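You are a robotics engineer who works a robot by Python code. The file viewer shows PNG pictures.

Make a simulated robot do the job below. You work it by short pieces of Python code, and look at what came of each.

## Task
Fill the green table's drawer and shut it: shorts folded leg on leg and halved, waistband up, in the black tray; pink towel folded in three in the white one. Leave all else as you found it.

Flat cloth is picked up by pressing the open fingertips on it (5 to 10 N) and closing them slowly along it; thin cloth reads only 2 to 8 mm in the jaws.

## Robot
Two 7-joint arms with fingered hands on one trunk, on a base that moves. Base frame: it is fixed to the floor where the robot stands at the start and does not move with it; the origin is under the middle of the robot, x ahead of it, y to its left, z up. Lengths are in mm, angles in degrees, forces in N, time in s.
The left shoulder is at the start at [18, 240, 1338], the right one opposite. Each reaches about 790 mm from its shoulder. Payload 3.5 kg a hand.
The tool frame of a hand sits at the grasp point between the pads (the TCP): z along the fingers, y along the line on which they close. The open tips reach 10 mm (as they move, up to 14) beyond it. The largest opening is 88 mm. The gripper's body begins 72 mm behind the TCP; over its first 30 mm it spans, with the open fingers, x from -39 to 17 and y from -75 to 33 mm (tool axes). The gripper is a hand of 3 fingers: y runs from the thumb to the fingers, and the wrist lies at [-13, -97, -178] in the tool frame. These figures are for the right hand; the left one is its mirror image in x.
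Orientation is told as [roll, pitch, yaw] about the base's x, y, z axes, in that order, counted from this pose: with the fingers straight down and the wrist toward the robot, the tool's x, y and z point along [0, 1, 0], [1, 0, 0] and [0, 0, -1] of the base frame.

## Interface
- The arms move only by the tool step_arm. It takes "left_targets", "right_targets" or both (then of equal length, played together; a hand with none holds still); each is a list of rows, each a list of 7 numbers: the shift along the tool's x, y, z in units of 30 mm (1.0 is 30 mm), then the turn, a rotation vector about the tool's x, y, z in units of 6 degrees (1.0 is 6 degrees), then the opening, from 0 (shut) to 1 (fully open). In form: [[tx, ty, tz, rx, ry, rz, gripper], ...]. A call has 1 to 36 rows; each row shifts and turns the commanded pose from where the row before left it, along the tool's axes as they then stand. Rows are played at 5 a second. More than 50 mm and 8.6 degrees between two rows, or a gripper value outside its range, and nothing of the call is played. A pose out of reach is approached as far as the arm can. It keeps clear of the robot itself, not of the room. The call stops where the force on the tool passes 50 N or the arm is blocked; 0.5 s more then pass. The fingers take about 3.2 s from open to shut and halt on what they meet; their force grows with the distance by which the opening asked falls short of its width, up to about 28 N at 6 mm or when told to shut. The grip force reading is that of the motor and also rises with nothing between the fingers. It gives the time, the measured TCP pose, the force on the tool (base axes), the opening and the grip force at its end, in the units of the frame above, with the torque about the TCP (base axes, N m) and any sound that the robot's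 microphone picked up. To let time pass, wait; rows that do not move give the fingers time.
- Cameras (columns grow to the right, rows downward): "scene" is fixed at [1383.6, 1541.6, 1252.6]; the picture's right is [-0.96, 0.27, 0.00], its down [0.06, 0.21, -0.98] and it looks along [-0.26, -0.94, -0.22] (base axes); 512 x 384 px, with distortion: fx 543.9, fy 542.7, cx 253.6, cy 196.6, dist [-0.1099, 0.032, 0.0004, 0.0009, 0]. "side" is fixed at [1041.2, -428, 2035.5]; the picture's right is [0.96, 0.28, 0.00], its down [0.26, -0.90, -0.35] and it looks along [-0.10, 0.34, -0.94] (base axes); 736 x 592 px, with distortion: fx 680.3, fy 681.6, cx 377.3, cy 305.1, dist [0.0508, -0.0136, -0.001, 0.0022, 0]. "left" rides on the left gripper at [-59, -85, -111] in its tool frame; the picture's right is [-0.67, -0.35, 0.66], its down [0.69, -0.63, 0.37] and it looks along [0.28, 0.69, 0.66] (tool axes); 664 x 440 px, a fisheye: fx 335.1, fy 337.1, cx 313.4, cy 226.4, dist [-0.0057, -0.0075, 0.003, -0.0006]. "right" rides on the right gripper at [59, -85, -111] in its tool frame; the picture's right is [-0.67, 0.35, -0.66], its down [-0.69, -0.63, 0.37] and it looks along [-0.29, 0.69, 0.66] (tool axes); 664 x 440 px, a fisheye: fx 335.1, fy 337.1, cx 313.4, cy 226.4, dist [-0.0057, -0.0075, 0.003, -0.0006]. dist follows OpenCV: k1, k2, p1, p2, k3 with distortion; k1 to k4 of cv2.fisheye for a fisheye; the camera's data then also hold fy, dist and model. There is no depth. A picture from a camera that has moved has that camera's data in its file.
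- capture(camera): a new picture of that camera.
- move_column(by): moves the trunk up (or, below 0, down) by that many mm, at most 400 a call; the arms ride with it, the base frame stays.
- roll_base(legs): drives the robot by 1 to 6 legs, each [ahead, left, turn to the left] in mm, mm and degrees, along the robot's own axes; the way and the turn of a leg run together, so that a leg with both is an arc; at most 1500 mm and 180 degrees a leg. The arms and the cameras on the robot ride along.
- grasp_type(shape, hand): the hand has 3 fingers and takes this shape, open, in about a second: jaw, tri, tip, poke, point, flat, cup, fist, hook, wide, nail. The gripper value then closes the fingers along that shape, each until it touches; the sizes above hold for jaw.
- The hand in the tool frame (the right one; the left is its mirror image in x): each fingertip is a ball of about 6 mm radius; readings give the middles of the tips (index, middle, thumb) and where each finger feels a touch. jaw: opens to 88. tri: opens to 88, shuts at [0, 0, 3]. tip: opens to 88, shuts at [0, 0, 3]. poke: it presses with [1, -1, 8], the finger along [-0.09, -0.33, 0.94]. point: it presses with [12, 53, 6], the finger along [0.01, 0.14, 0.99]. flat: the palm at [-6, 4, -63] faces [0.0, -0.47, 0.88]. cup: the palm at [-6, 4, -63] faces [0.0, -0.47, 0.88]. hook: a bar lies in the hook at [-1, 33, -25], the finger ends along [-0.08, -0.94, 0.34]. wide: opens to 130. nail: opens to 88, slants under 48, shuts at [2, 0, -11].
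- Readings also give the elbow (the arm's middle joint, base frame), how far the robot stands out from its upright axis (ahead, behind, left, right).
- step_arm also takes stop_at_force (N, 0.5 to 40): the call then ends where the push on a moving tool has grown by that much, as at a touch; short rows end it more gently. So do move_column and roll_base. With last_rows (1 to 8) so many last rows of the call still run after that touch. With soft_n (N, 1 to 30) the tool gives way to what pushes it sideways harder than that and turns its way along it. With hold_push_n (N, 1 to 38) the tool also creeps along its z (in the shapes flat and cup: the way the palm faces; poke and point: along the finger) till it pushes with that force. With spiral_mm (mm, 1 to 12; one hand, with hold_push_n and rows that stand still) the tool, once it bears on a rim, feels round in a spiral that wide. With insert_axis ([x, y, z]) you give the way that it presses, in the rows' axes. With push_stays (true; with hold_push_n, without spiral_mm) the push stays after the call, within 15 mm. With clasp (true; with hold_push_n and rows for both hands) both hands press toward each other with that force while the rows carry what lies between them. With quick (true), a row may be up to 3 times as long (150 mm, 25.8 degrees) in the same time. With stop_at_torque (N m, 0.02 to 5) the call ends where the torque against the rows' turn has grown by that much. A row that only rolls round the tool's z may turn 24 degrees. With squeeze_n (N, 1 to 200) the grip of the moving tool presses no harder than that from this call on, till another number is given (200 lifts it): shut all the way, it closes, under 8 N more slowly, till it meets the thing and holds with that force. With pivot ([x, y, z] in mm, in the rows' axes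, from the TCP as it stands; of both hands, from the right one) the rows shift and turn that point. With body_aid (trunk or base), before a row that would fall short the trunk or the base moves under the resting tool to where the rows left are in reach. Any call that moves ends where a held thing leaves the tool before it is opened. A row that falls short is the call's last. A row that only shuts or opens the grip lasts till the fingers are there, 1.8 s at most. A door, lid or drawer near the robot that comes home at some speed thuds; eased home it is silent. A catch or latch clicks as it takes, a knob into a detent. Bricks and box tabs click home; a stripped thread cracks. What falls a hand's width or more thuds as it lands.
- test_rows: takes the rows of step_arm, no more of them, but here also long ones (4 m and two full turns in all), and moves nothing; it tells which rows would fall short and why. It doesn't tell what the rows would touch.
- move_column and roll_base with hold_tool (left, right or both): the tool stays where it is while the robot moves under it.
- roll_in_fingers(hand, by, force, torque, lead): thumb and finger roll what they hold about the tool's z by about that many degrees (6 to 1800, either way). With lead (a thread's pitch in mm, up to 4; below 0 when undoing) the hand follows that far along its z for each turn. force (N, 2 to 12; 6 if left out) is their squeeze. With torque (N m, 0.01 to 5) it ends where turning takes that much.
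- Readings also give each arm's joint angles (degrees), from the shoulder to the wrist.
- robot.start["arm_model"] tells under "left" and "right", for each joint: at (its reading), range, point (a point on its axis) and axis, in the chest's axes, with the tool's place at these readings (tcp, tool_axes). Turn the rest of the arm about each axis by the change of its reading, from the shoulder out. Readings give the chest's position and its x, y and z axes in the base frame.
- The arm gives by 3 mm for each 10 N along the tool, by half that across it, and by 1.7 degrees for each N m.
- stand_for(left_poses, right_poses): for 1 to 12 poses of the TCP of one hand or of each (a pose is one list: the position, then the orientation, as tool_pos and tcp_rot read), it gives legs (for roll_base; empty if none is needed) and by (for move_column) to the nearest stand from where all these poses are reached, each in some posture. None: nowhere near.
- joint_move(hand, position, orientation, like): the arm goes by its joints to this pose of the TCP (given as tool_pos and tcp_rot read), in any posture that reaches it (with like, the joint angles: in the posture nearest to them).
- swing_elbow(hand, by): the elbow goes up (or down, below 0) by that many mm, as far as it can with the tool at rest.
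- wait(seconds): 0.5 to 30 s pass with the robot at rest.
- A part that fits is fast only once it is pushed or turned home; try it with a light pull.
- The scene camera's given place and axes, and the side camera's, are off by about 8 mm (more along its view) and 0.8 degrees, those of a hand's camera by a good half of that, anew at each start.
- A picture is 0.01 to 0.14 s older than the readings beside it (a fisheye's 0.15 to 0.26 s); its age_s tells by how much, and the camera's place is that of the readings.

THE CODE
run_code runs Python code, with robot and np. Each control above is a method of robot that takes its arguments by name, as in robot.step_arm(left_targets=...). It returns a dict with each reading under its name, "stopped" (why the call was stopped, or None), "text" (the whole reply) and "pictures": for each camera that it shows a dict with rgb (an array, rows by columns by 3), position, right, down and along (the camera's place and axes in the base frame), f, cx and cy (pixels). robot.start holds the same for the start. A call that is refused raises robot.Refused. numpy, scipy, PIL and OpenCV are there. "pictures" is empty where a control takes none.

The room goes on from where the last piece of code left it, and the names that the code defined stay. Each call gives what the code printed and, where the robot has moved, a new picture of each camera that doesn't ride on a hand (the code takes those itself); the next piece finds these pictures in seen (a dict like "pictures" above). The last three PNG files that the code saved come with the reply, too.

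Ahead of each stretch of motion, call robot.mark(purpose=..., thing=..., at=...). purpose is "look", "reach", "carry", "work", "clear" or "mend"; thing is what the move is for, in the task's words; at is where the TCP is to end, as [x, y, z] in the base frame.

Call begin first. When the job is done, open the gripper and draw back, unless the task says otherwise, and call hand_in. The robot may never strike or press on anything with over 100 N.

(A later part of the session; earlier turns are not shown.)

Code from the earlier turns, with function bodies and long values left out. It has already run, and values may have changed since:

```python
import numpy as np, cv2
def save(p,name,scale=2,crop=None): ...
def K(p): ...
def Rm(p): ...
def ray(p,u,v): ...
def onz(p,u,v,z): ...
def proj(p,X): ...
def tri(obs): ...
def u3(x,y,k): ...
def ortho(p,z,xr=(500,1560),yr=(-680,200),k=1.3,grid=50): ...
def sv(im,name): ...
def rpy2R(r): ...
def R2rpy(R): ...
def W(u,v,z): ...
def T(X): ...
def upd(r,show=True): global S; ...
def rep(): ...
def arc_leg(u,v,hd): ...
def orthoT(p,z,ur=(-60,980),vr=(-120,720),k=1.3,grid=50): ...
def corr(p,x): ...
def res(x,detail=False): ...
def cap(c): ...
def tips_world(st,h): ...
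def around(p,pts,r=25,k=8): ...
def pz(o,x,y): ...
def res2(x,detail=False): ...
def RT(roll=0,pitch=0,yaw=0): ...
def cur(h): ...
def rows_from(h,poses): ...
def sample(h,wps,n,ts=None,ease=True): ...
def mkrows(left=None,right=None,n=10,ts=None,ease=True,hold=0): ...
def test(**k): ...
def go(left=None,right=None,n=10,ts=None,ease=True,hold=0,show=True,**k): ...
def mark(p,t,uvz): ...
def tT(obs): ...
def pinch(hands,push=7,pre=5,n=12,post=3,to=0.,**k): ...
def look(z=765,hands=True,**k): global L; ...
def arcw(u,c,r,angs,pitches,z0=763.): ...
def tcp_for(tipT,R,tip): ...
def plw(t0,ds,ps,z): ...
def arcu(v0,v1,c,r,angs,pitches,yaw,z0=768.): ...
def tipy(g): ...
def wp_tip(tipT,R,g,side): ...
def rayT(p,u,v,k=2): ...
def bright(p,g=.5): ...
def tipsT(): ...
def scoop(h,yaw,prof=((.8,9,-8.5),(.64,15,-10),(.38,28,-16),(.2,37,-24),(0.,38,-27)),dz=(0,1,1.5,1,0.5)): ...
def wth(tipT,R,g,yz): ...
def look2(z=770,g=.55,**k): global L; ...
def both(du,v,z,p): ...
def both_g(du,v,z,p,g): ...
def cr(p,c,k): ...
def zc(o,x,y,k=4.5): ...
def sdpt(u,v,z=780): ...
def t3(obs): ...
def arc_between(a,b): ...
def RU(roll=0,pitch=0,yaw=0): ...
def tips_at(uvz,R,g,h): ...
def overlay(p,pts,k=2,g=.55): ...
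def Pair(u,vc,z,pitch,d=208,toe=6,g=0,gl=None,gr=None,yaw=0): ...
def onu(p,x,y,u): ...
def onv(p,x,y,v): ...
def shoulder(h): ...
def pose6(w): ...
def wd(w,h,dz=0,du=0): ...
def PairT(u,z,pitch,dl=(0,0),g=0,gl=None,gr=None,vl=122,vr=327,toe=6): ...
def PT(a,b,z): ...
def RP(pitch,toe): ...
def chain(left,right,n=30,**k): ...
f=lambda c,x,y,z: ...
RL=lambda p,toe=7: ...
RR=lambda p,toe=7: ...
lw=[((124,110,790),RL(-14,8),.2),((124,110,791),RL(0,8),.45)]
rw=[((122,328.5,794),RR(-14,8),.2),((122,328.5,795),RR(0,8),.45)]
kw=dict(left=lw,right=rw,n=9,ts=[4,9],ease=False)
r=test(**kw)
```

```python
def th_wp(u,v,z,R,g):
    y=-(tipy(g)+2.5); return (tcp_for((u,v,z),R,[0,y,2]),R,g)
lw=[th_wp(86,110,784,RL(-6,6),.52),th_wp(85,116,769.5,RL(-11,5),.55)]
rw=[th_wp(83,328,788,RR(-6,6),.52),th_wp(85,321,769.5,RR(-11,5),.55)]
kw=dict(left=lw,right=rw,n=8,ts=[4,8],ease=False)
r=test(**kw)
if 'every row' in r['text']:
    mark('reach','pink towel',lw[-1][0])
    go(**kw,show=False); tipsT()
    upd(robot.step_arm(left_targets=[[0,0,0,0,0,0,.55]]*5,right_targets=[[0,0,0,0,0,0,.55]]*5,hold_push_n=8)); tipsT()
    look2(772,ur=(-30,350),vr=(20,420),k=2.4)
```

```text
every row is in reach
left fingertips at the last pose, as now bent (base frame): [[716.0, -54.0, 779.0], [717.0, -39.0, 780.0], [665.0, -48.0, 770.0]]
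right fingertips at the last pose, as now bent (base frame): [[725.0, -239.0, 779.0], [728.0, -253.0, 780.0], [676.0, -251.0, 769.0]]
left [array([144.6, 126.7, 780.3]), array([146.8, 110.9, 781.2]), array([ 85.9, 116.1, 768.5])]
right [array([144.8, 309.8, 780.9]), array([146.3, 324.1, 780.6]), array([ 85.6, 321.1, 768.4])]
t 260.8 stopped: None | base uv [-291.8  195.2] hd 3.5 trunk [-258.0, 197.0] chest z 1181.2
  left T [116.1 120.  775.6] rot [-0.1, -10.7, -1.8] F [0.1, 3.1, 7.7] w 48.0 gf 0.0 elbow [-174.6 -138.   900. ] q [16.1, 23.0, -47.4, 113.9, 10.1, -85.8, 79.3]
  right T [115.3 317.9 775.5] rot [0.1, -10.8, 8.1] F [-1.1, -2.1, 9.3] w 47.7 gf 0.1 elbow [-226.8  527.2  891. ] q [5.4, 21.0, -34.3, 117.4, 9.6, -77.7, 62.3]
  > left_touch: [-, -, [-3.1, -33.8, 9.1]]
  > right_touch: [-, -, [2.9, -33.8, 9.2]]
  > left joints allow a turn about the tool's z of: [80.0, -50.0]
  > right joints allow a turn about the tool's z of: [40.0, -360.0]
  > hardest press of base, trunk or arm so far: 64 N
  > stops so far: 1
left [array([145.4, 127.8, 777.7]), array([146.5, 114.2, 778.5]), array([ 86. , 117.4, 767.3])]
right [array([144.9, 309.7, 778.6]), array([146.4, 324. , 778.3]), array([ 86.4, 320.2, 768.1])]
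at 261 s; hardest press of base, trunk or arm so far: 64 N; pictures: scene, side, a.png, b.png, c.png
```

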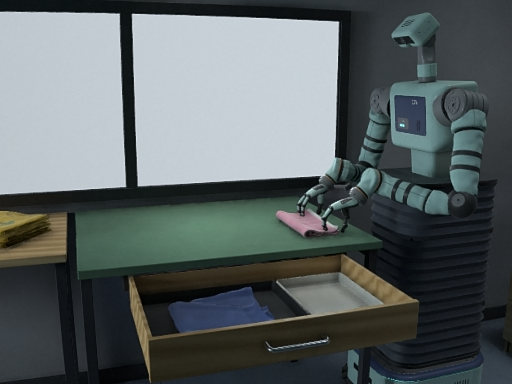

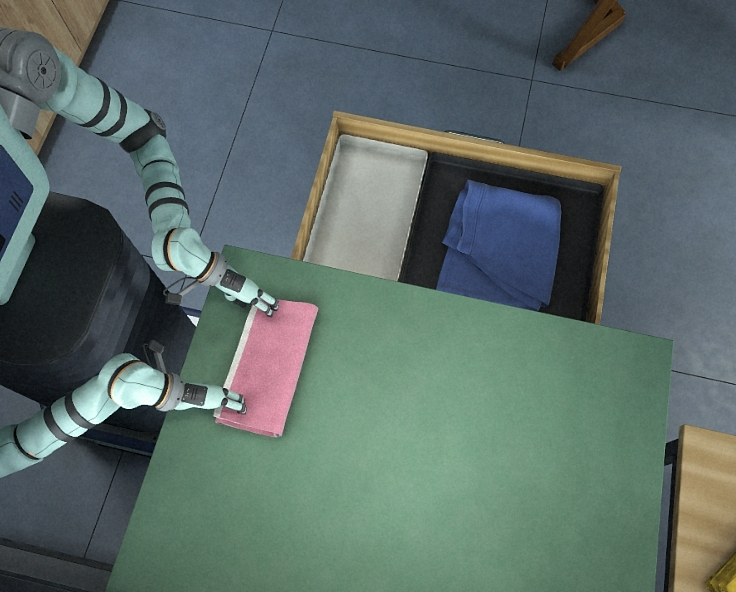

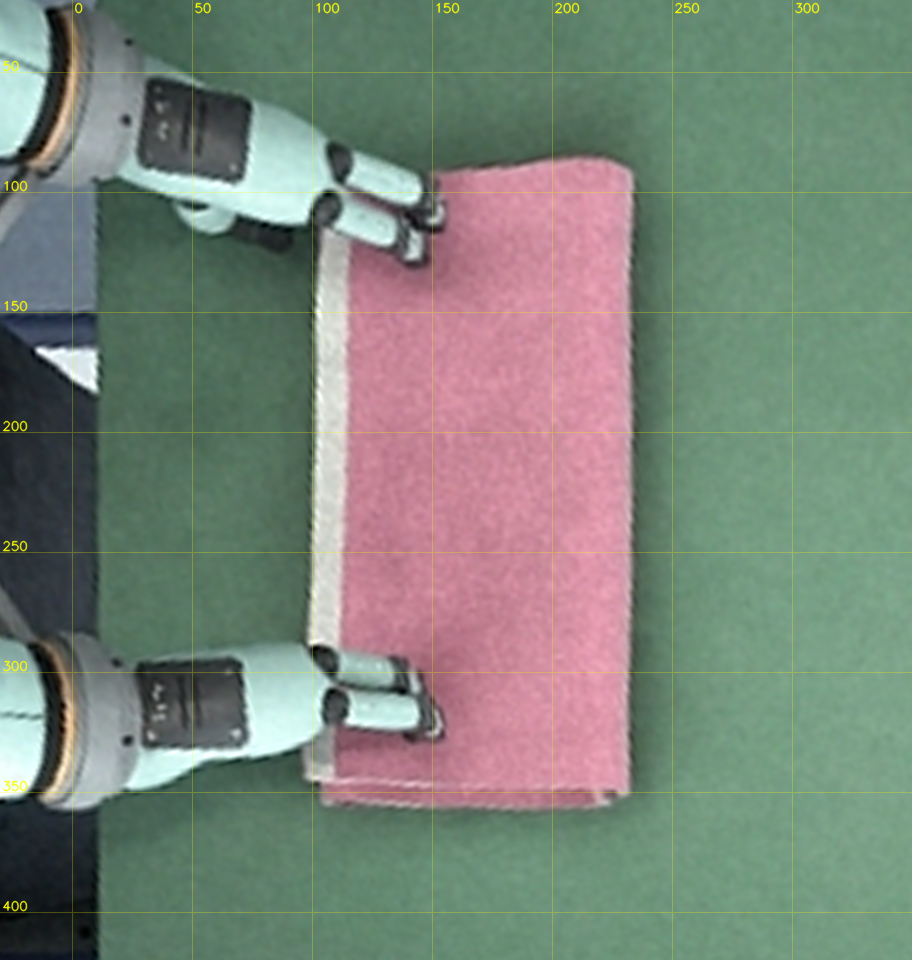

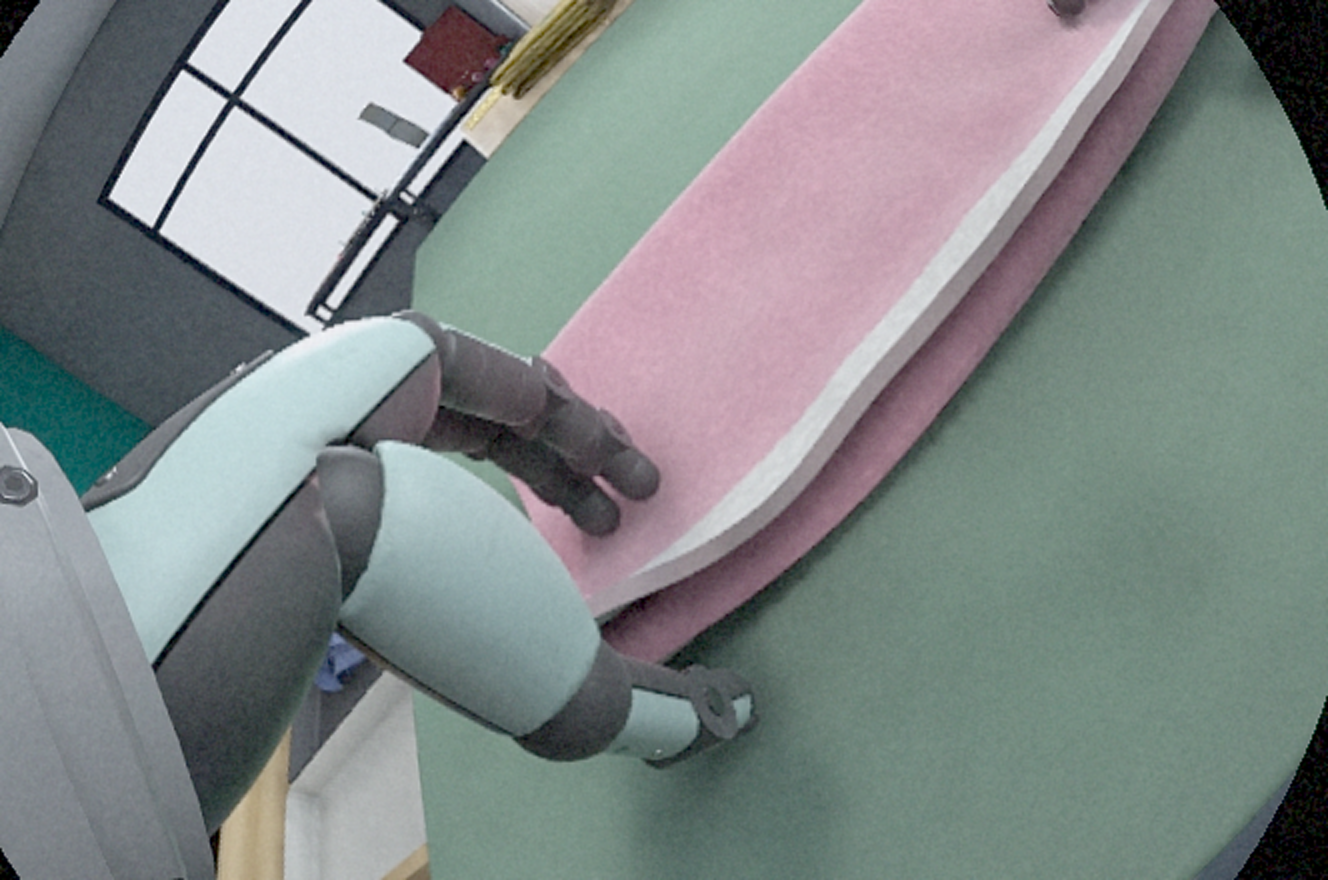

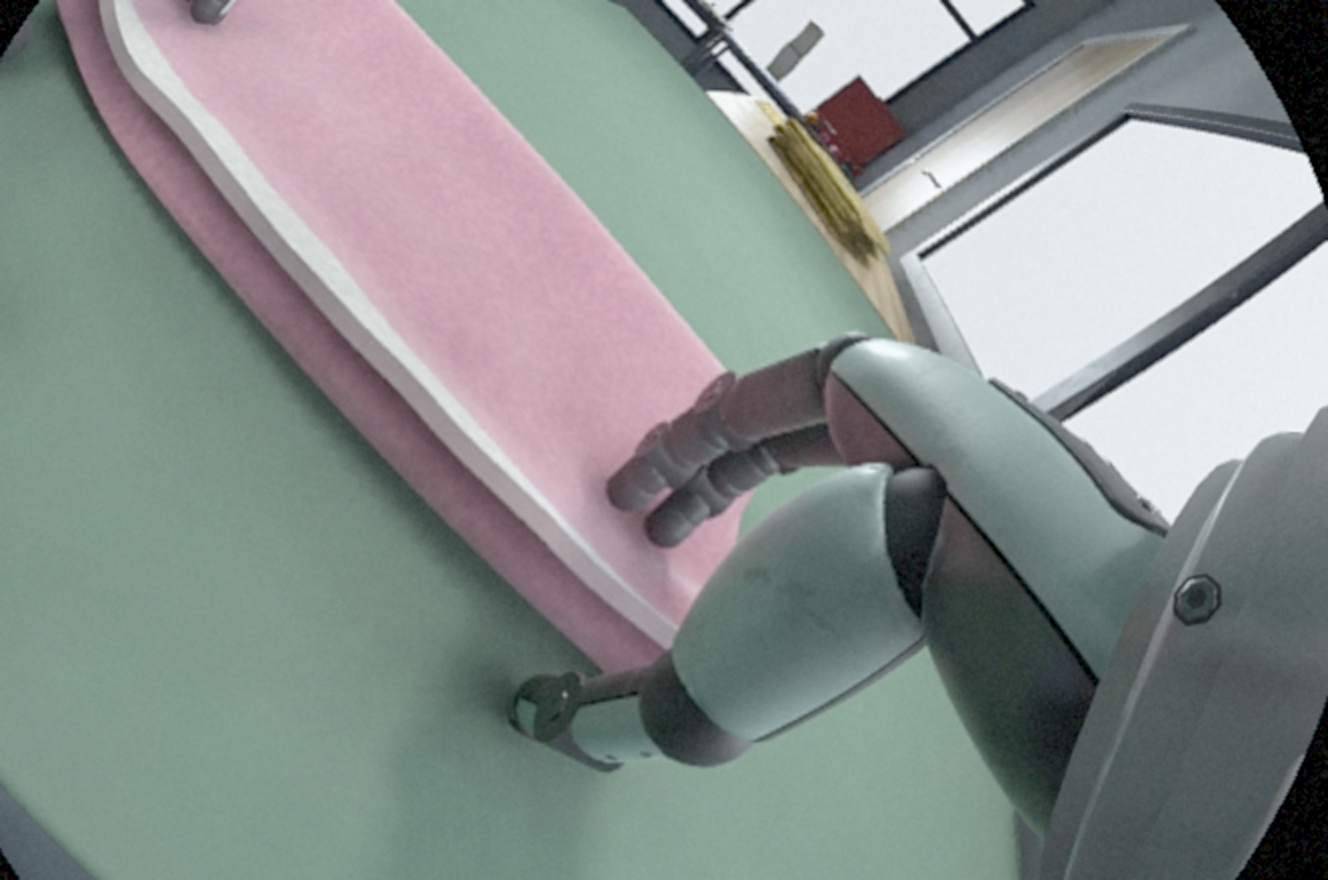

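```python
def th2(u,v,z,R,g,gy=None): return (tcp_for((u,v,z),R,[0,-(6+44*(g if gy is None else gy)),2.5]),R,g)
lw=[th2(103,118,767,RL(-13,5),.35),th2(118,119,767,RL(-21,5),.18),th2(123,119.5,767,RL(-25,5),0,.09)]
rw=[th2(103,319.5,767.3,RR(-13,5),.35),th2(118,318.5,767.3,RR(-21,5),.18),th2(123,318,767.3,RR(-25,5),0,.09)]
print(np.round([w[0] for w in lw],1))
kw=dict(left=lw,right=rw,n=16,ts=[6,11,16],ease=False,hold=3)
r=test(**kw)
if 'every row' in r['text']:
    mark('work','pink towel',lw[-1][0])
    go(**kw); tipsT()
    look2(772,ur=(-30,350),vr=(20,420),k=2.4)
```

```text
[[123.2 119.8 774.2]
 [130.1 120.1 774.3]
 [130.9 120.2 773.5]]
every row is in reach
left fingertips at the last pose, as now bent (base frame): [[734.0, -54.0, 780.0], [735.0, -40.0, 780.0], [679.0, -47.0, 755.0]]
right fingertips at the last pose, as now bent (base frame): [[745.0, -237.0, 781.0], [747.0, -251.0, 781.0], [692.0, -250.0, 756.0]]
t 264.7 stopped: None | base uv [-291.7  195.3] hd 3.5 trunk [-258.0, 197.0] chest z 1181.2
  left T [130.9 119.4 772.5] rot [0.4, -25.4, -1.7] F [0.4, 0.5, 4.8] w 13.4 gf 27.8 elbow [-187.  -147.7  900. ] q [14.0, 24.9, -52.4, 110.0, -14.4, -72.1, 87.6]
  right T [131.  316.7 773.3] rot [0.1, -25.4, 8.5] F [-2.0, -2.4, 6.5] w 9.2 gf 28.1 elbow [-246.2  534.1  892. ] q [2.1, 22.5, -37.4, 113.3, -14.8, -57.6, 68.4]
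  > left joints allow a turn about the tool's z of: [220.0, -50.0]
  > right joints allow a turn about the tool's z of: [40.0, -310.0]
  > hardest press of base, trunk or arm so far: 64 N
  > stops so far: 1
left [array([143.5, 127.7, 775. ]), array([145.4, 111.3, 776.4]), array([128.5, 122.6, 773.1])]
right [array([142. , 311.6, 775.5]), array([141.8, 324.1, 775.3]), array([127.2, 315.2, 771.1])]
at 265 s; hardest press of base, trunk or arm so far: 64 N; pictures: scene, side, a.png, b.png, c.png
```

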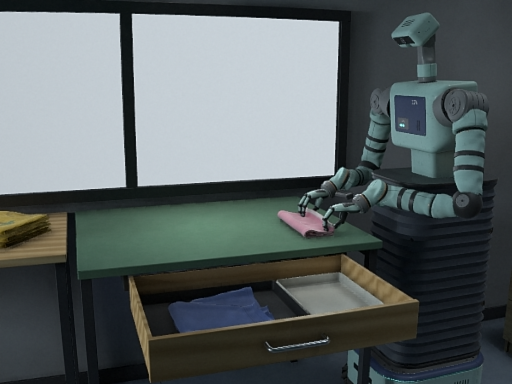

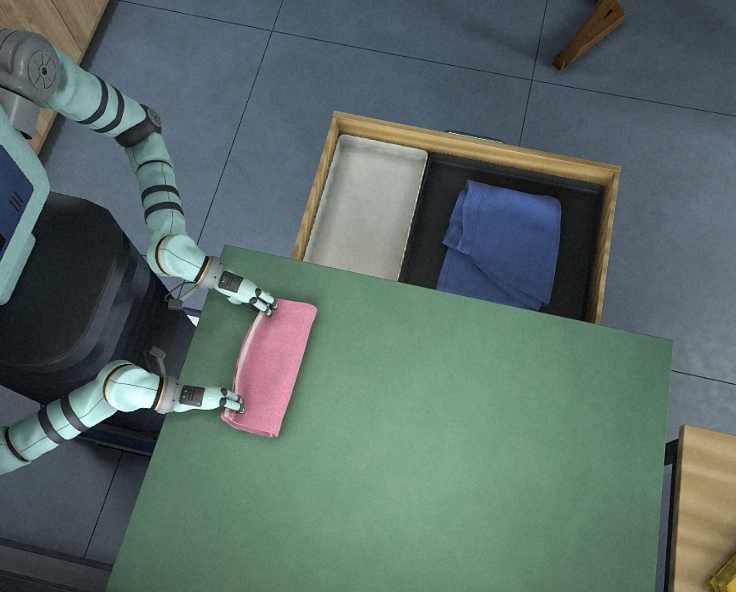

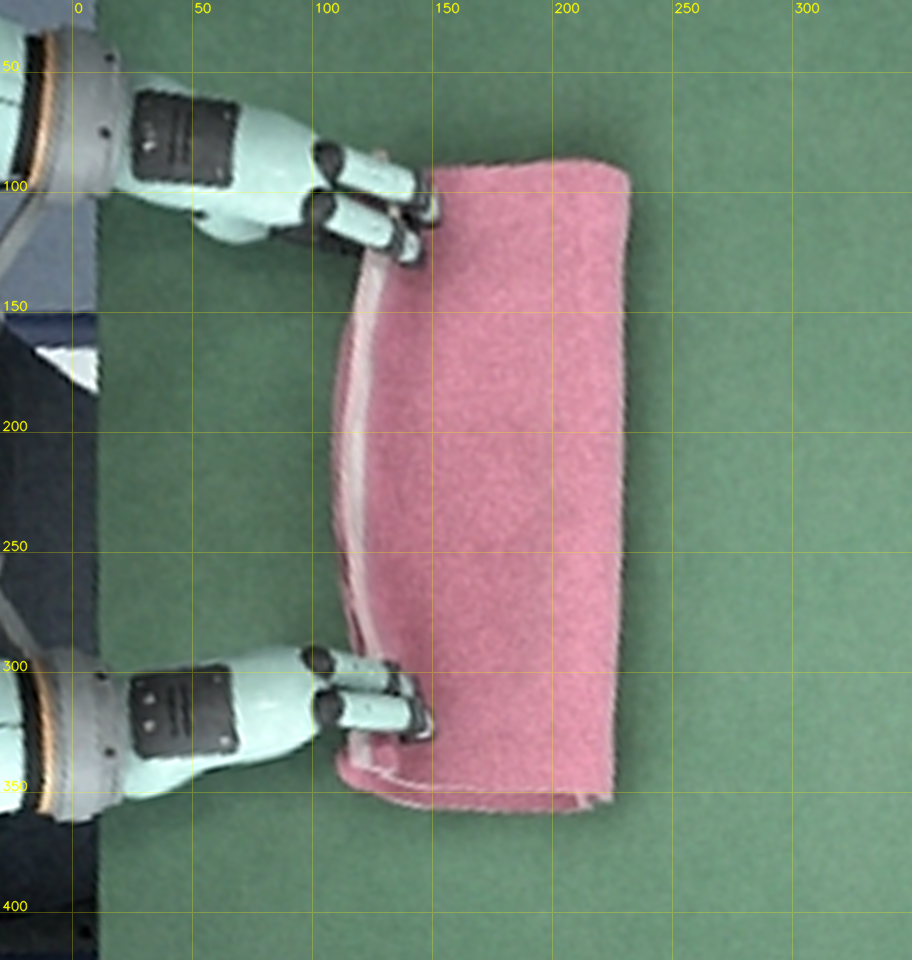

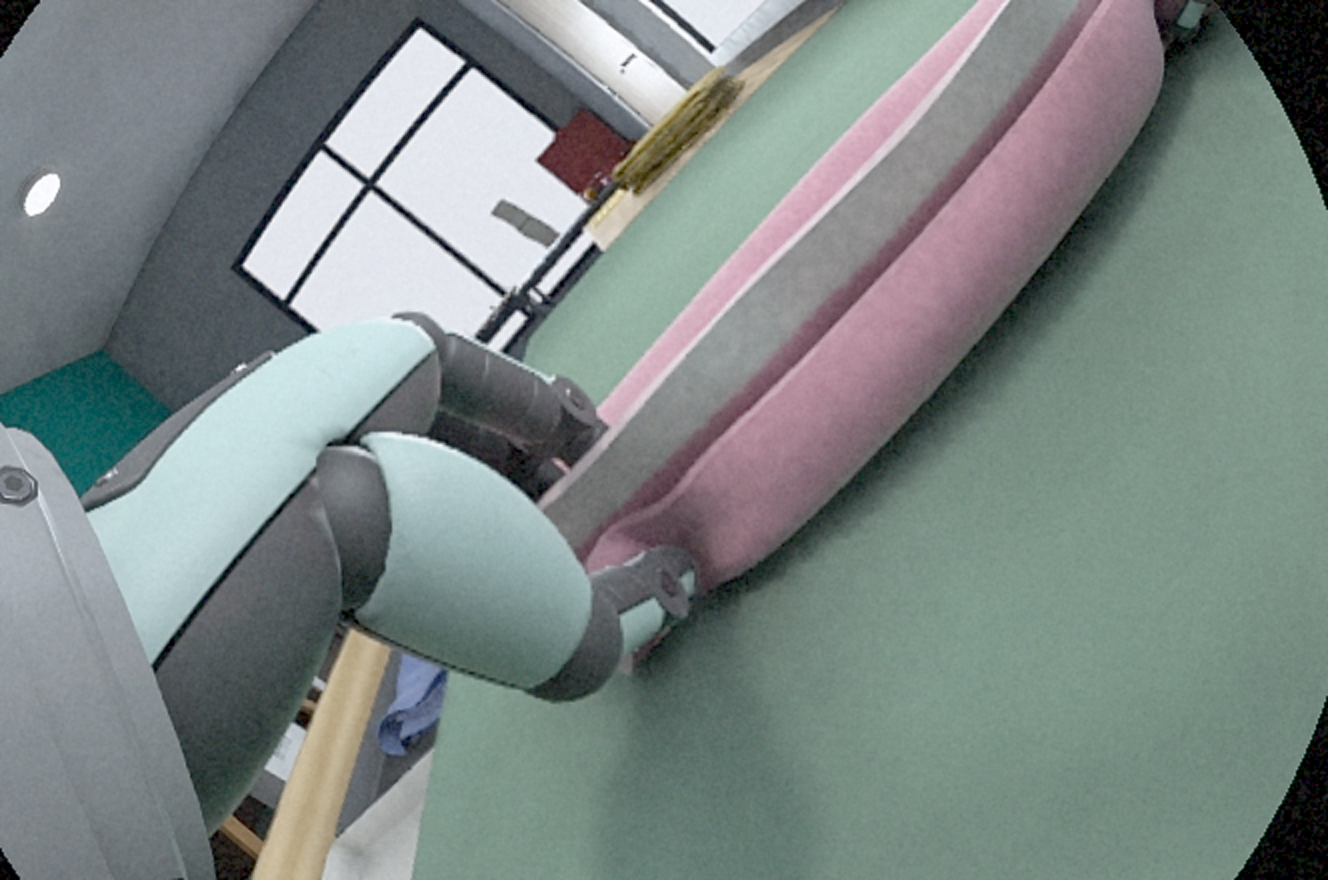

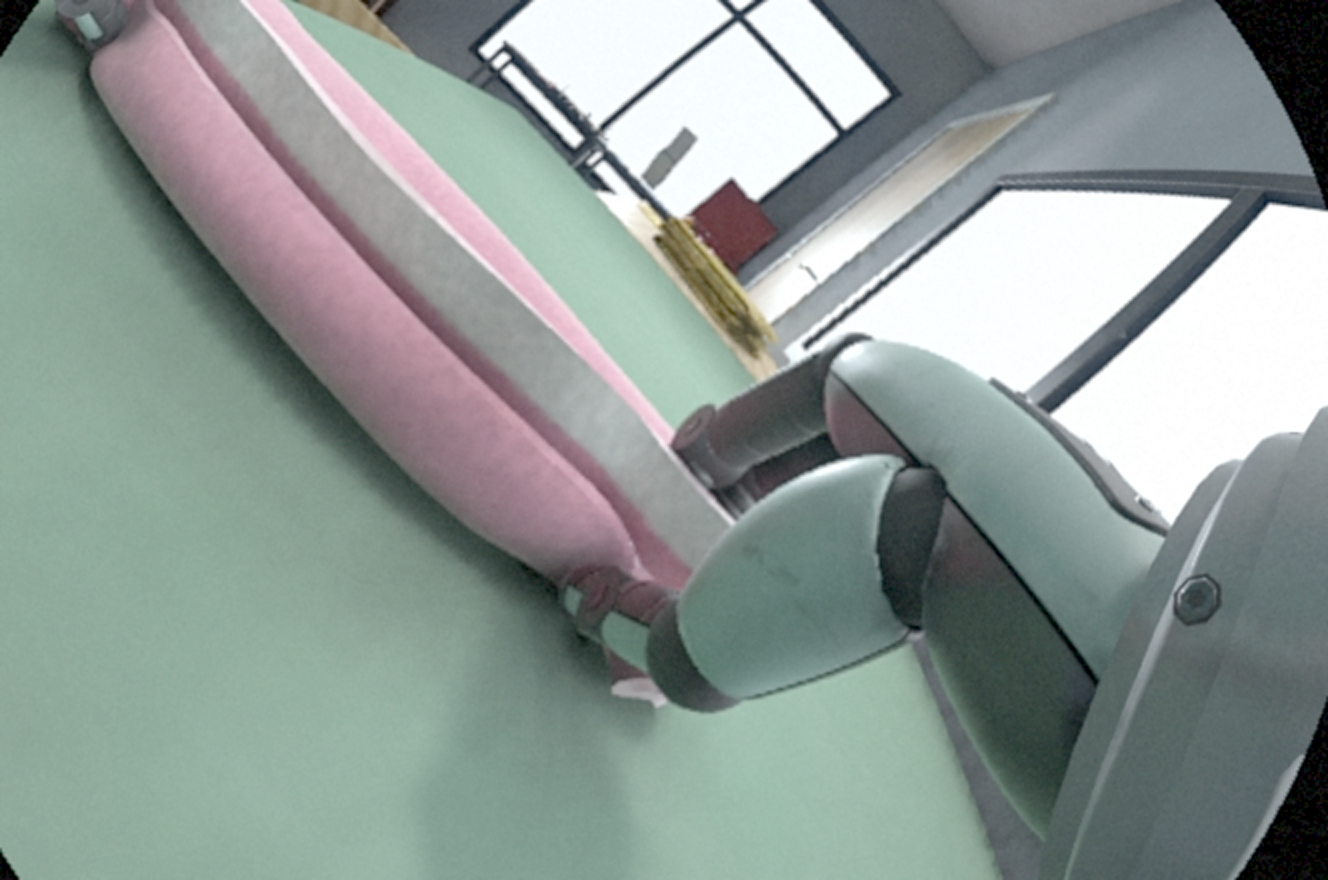

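```python
lw=[((146,119.5,822),RL(-25,5),0),((192,119.5,878),RL(-22,5),0),((255,119.5,912),RL(-18,5),0)]
rw=[((146,317,822),RR(-25,5),0),((192,317,878),RR(-22,5),0),((255,317,912),RR(-18,5),0)]
kw=dict(left=lw,right=rw,n=13,ts=[52,124,196])
r=test(**kw)
if 'every row' in r['text']:
    mark('carry','pink towel',lw[-1][0])
    go(**kw); tipsT()
    L={c:cap(c) for c in('left','right','side','scene')}
    save(bright(L['scene'],.8),'a.png',7,crop=(220,130,370,260)); save(bright(L['left'],.6),'b.png',2);save(bright(L['right'],.6),'c.png',2)
```

```text
every row is in reach
left fingertips at the last pose, as now bent (base frame): [[844.0, -49.0, 911.0], [845.0, -33.0, 911.0], [828.0, -44.0, 910.0]]
right fingertips at the last pose, as now bent (base frame): [[852.0, -234.0, 910.0], [853.0, -247.0, 910.0], [837.0, -237.0, 908.0]]
t 267.8 stopped: None | base uv [-291.7  195.3] hd 3.5 trunk [-258.0, 197.0] chest z 1181.2
  left T [256.2 119.5 909.6] rot [-0.2, -18.0, -2.1] F [-0.9, 0.4, -1.9] w 10.8 gf 28.3 elbow [ -63.9 -111.7  945. ] q [37.1, 20.4, -33.8, 106.9, 26.0, -91.0, 70.8]
  right T [256.  318.1 909.7] rot [-0.1, -18.1, 7.9] F [-1.7, -1.4, -0.5] w 6.4 gf 28.0 elbow [-96.9 497.4 921. ] q [29.3, 17.0, -21.7, 110.3, 25.2, -88.8, 56.8]
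  > left joints allow a turn about the tool's z of: [290.0, -60.0]
  > right joints allow a turn about the tool's z of: [50.0, -290.0]
  > hardest press of base, trunk or arm so far: 64 N
  > stops so far: 1
left [array([269.4, 124.3, 911.2]), array([269.6, 110.8, 910.6]), array([254. , 121.4, 910. ])]
right [array([265.8, 313.3, 910.3]), array([266.2, 327.9, 909.5]), array([250.7, 315.3, 908.1])]
at 271 s; hardest press of base, trunk or arm so far: 64 N; pictures: scene, side, a.png, b.png, c.png
```

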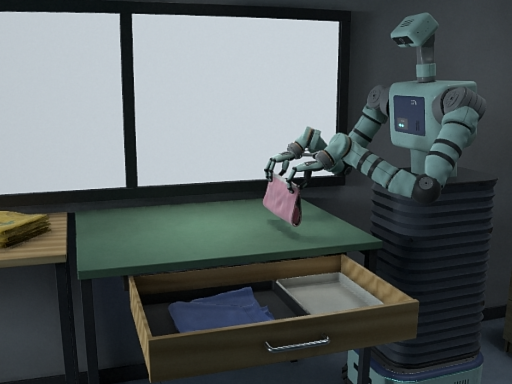

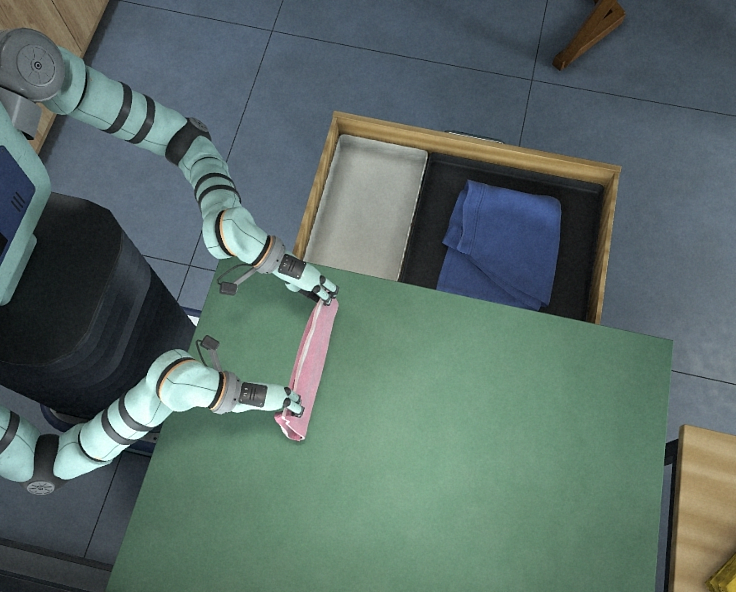

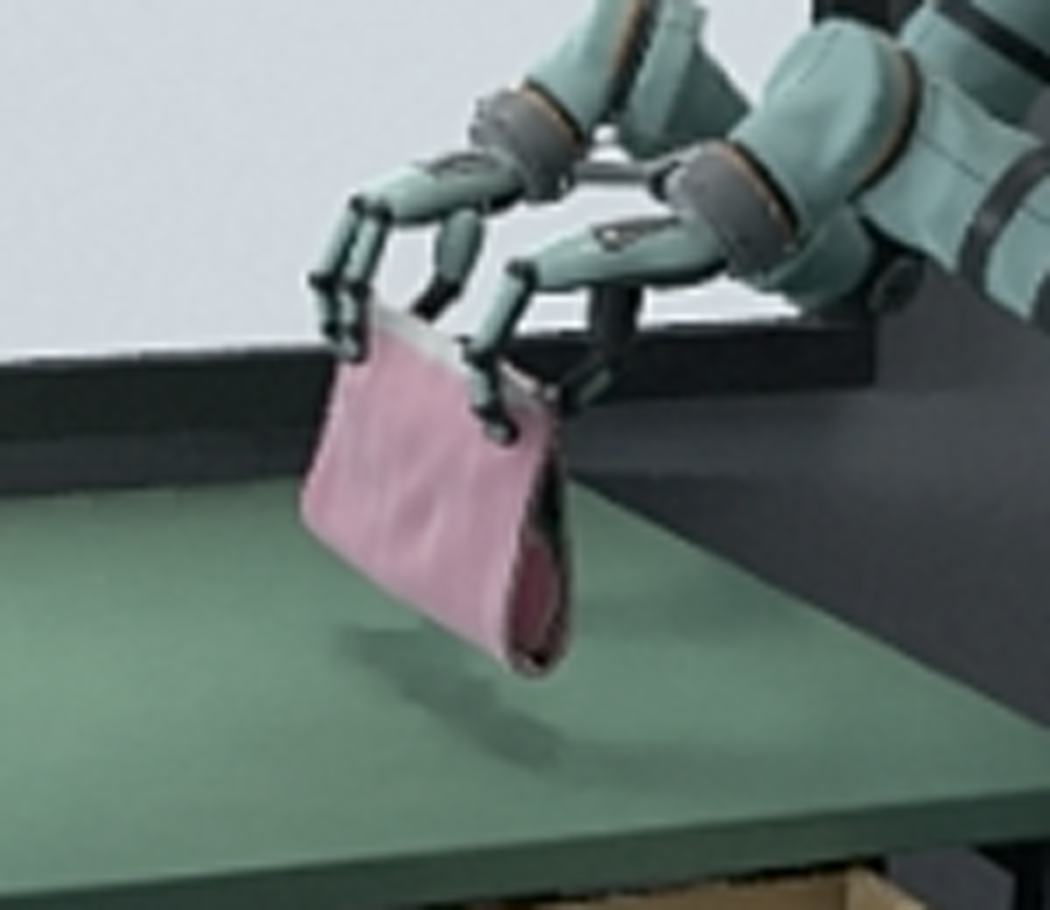

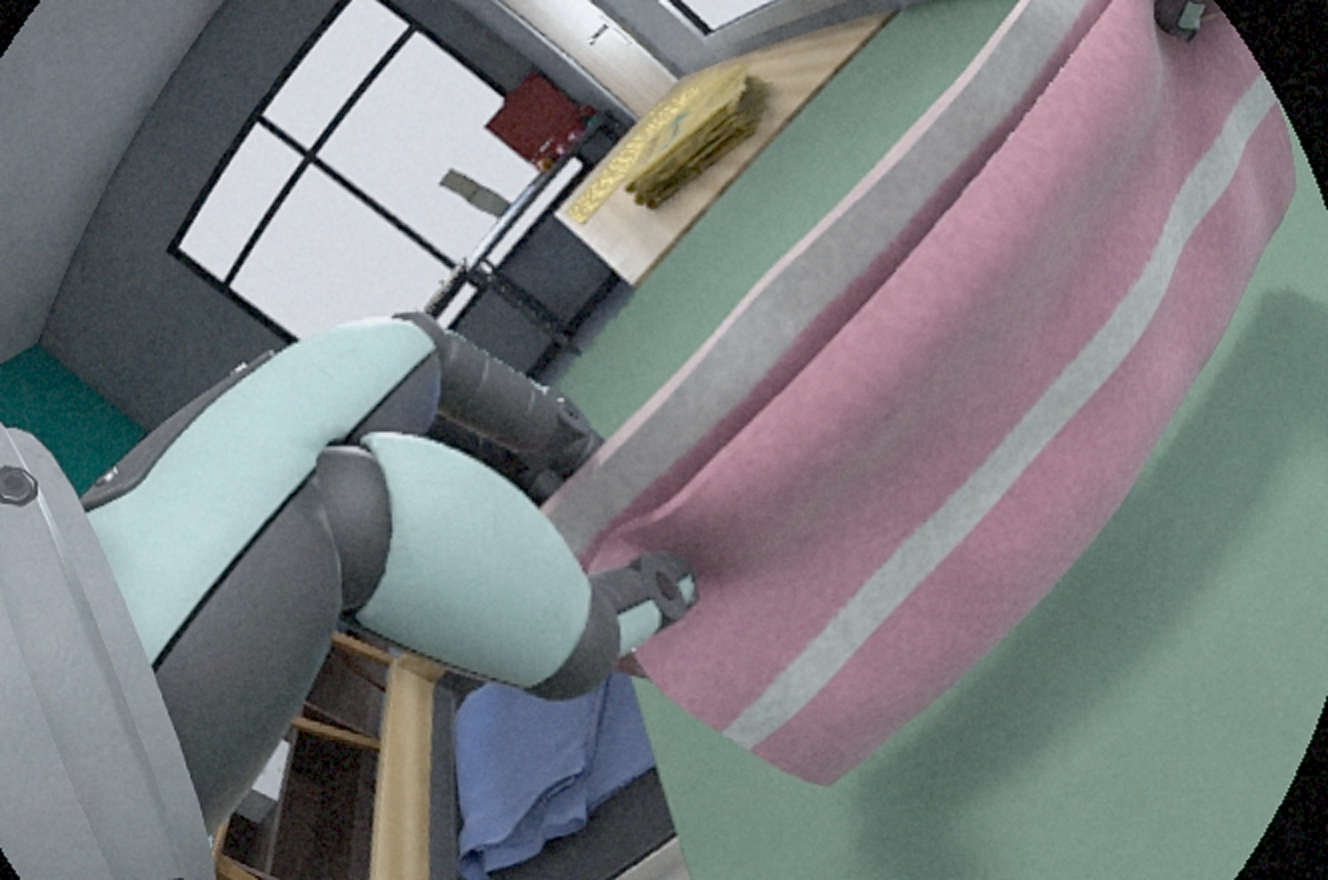

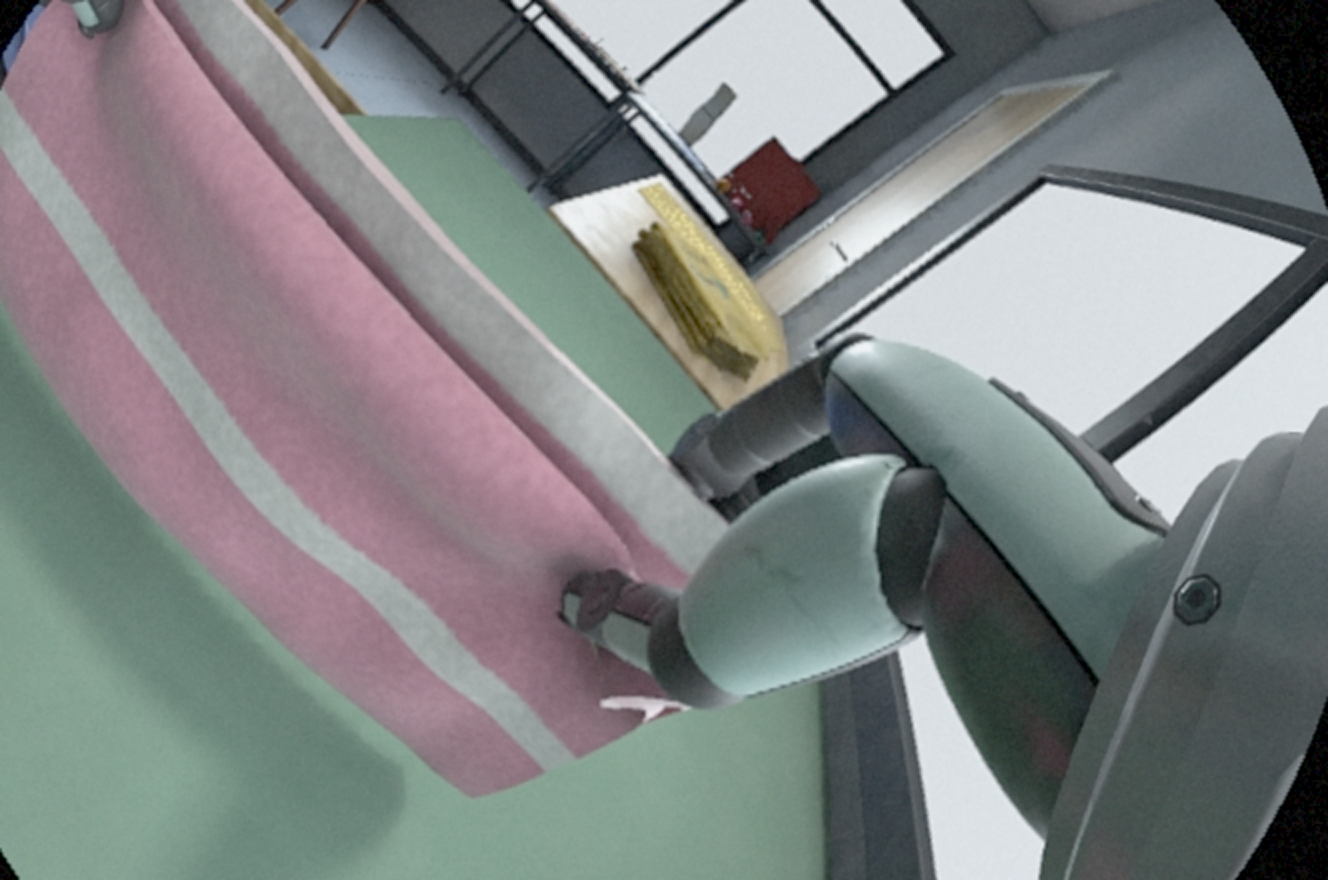

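```python
leg=arc_leg(-268,-225,3.3); print(leg)
mark('carry','pink towel',(280,-300,910))
upd(robot.roll_base(legs=[leg]))
L={c:cap(c) for c in('left','right','side','scene')}
sv(orthoT(L['side'],660,ur=(80,520),vr=(-450,30),k=2.0),'a.png'); save(bright(L['left'],.6),'b.png',2);save(bright(L['right'],.6),'c.png',2)
```

```text
[25.1251025756742, 420.23883628264997, -0.19999999999998863]
t 273.3 stopped: None | base uv [-267.3 -227.4] hd 3.2 trunk [-257.0, 197.0] chest z 1181.2
  left T [ 281.7 -299.   909.8] rot [-0.1, -18.1, -2.5] F [-1.9, -0.1, -2.6] w 10.8 gf 28.2 elbow [ -37.3 -533.9  945. ] q [37.1, 20.4, -33.8, 106.8, 25.9, -90.9, 70.8]
  right T [ 280.8 -100.8  909.4] rot [0.0, -18.1, 7.6] F [-1.1, -1.5, -0.5] w 5.7 gf 27.7 elbow [-73.3  75.  921. ] q [29.3, 17.0, -21.8, 110.2, 25.1, -88.7, 56.8]
  > hardest press of base, trunk or arm so far: 64 N
  > stops so far: 1
at 273 s; hardest press of base, trunk or arm so far: 64 N; pictures: scene, side, a.png, b.png, c.png
```

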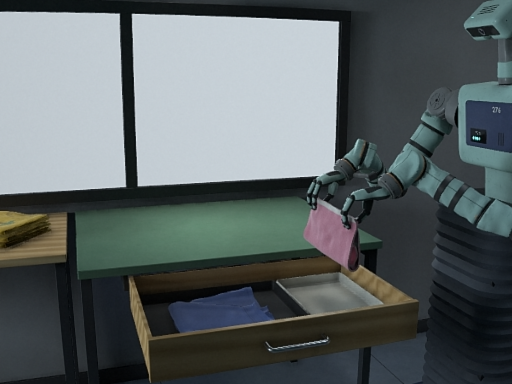

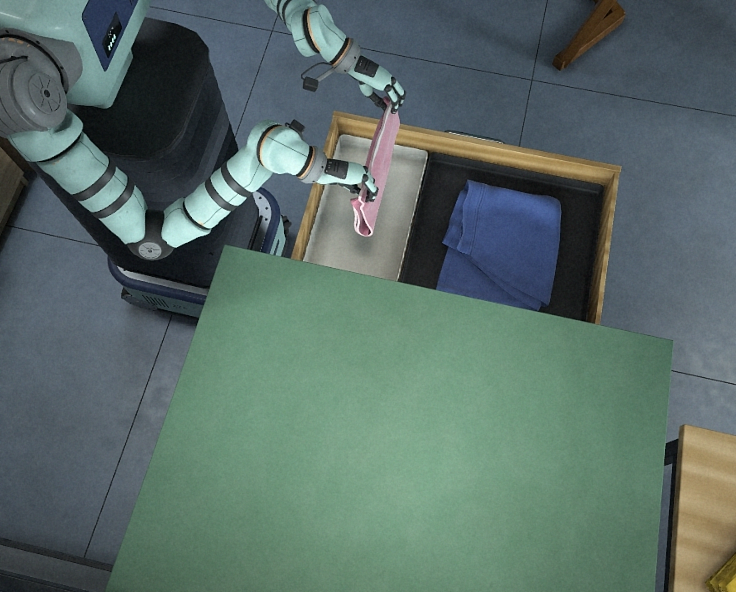

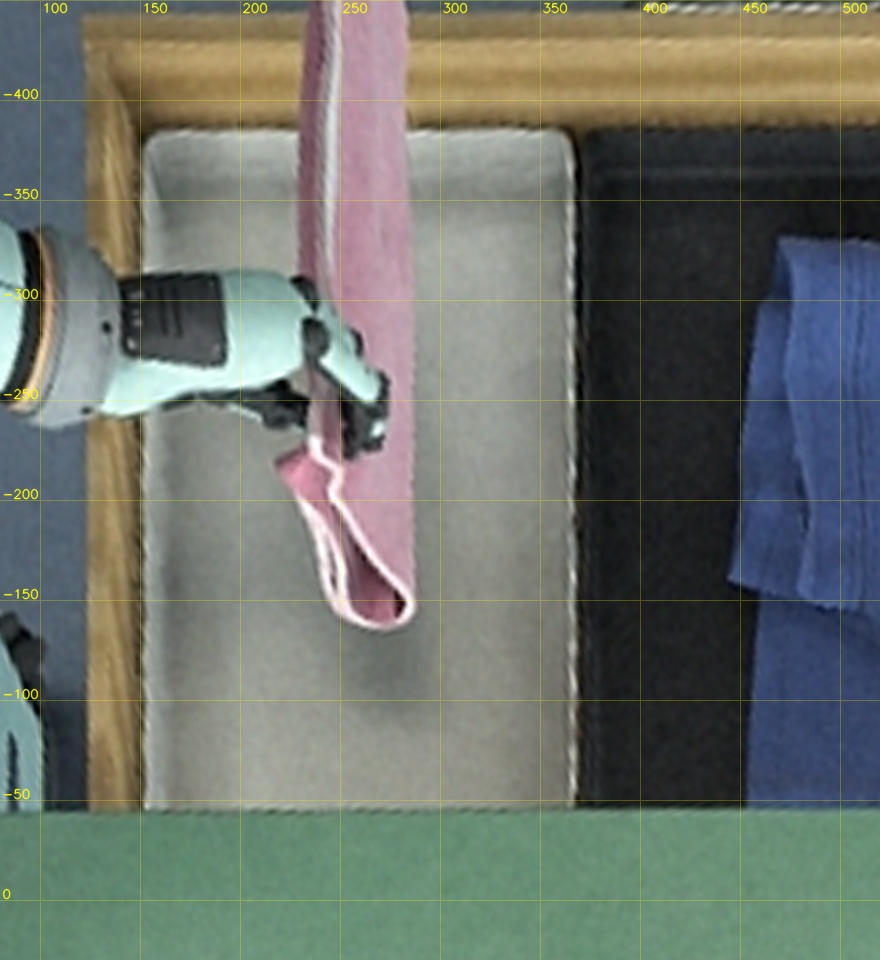

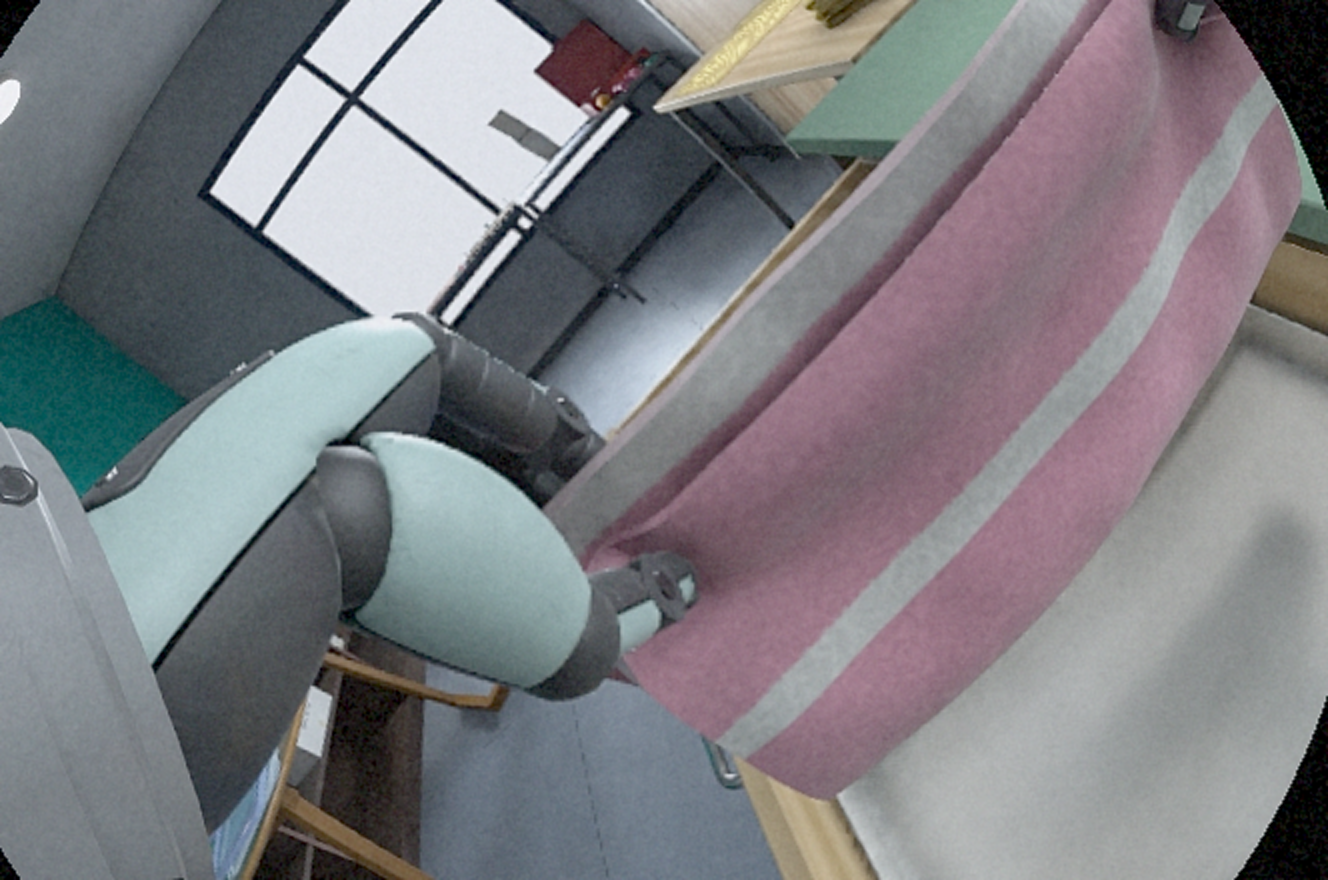

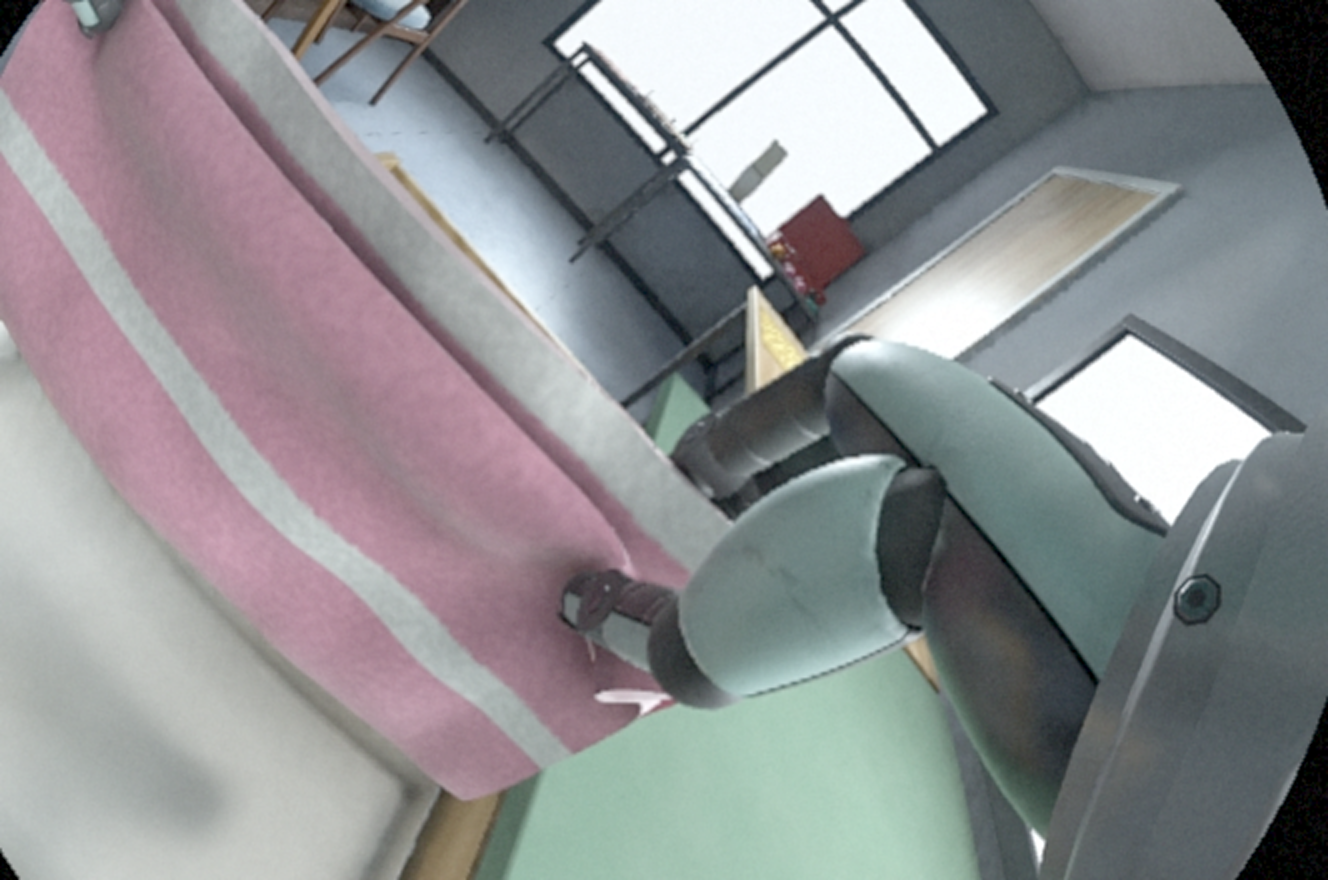

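```python
path=[(308,840,-18),(325,765,-18),(305,743,-17),(276,720,-14),(251,691,-10),(235,665,-6)]
lw=[((u,-301,z),RL(p,5),0) for u,z,p in path]; rw=[((u,-103,z),RR(p,5),0) for u,z,p in path]
kw=dict(left=lw,right=rw,n=24,ts=[60,125,165,210,255,295])
r=test(**kw)
if 'every row' in r['text']:
    mark('carry','pink towel',lw[-1][0])
    go(**kw); tipsT()
    look2(655,ur=(80,520),vr=(-450,30),k=2.0)
```

```text
every row is in reach
left fingertips at the last pose, as now bent (base frame): [[799.0, 374.0, 663.0], [798.0, 388.0, 663.0], [784.0, 377.0, 666.0]]
right fingertips at the last pose, as now bent (base frame): [[807.0, 186.0, 662.0], [808.0, 172.0, 663.0], [792.0, 182.0, 665.0]]
t 278.7 stopped: None | base uv [-267.3 -227.2] hd 3.2 trunk [-257.0, 197.0] chest z 1181.7
  left T [ 234.7 -302.   665.1] rot [-0.1, -5.9, -1.9] F [-2.0, 1.5, 0.9] w 10.3 gf 28.2 elbow [ -79.4 -515.2  915. ] q [29.3, 16.0, -47.5, 74.1, 7.6, -58.1, 73.6]
  right T [ 235. -104.  666.] rot [-0.1, -5.9, 8.3] F [-0.2, -0.3, 2.4] w 5.3 gf 27.6 elbow [-116.9   66.6  900. ] q [21.5, 15.1, -33.7, 77.7, 8.0, -54.3, 56.1]
  > left joints allow a turn about the tool's z of: [50.0, -50.0]
  > right joints allow a turn about the tool's z of: [40.0, -50.0]
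  > hardest press of base, trunk or arm so far: 64 N
  > stops so far: 1
left [array([ 248. , -297.2,  663.8]), array([ 246.8, -311.3,  663.4]), array([ 231.5, -300.3,  665.2])]
right [array([ 245.6, -109.4,  664.2]), array([243.5, -94.7, 664.8]), array([ 230.3, -105.5,  664.3])]
at 279 s; hardest press of base, trunk or arm so far: 64 N; pictures: scene, side, a.png, b.png, c.png
```

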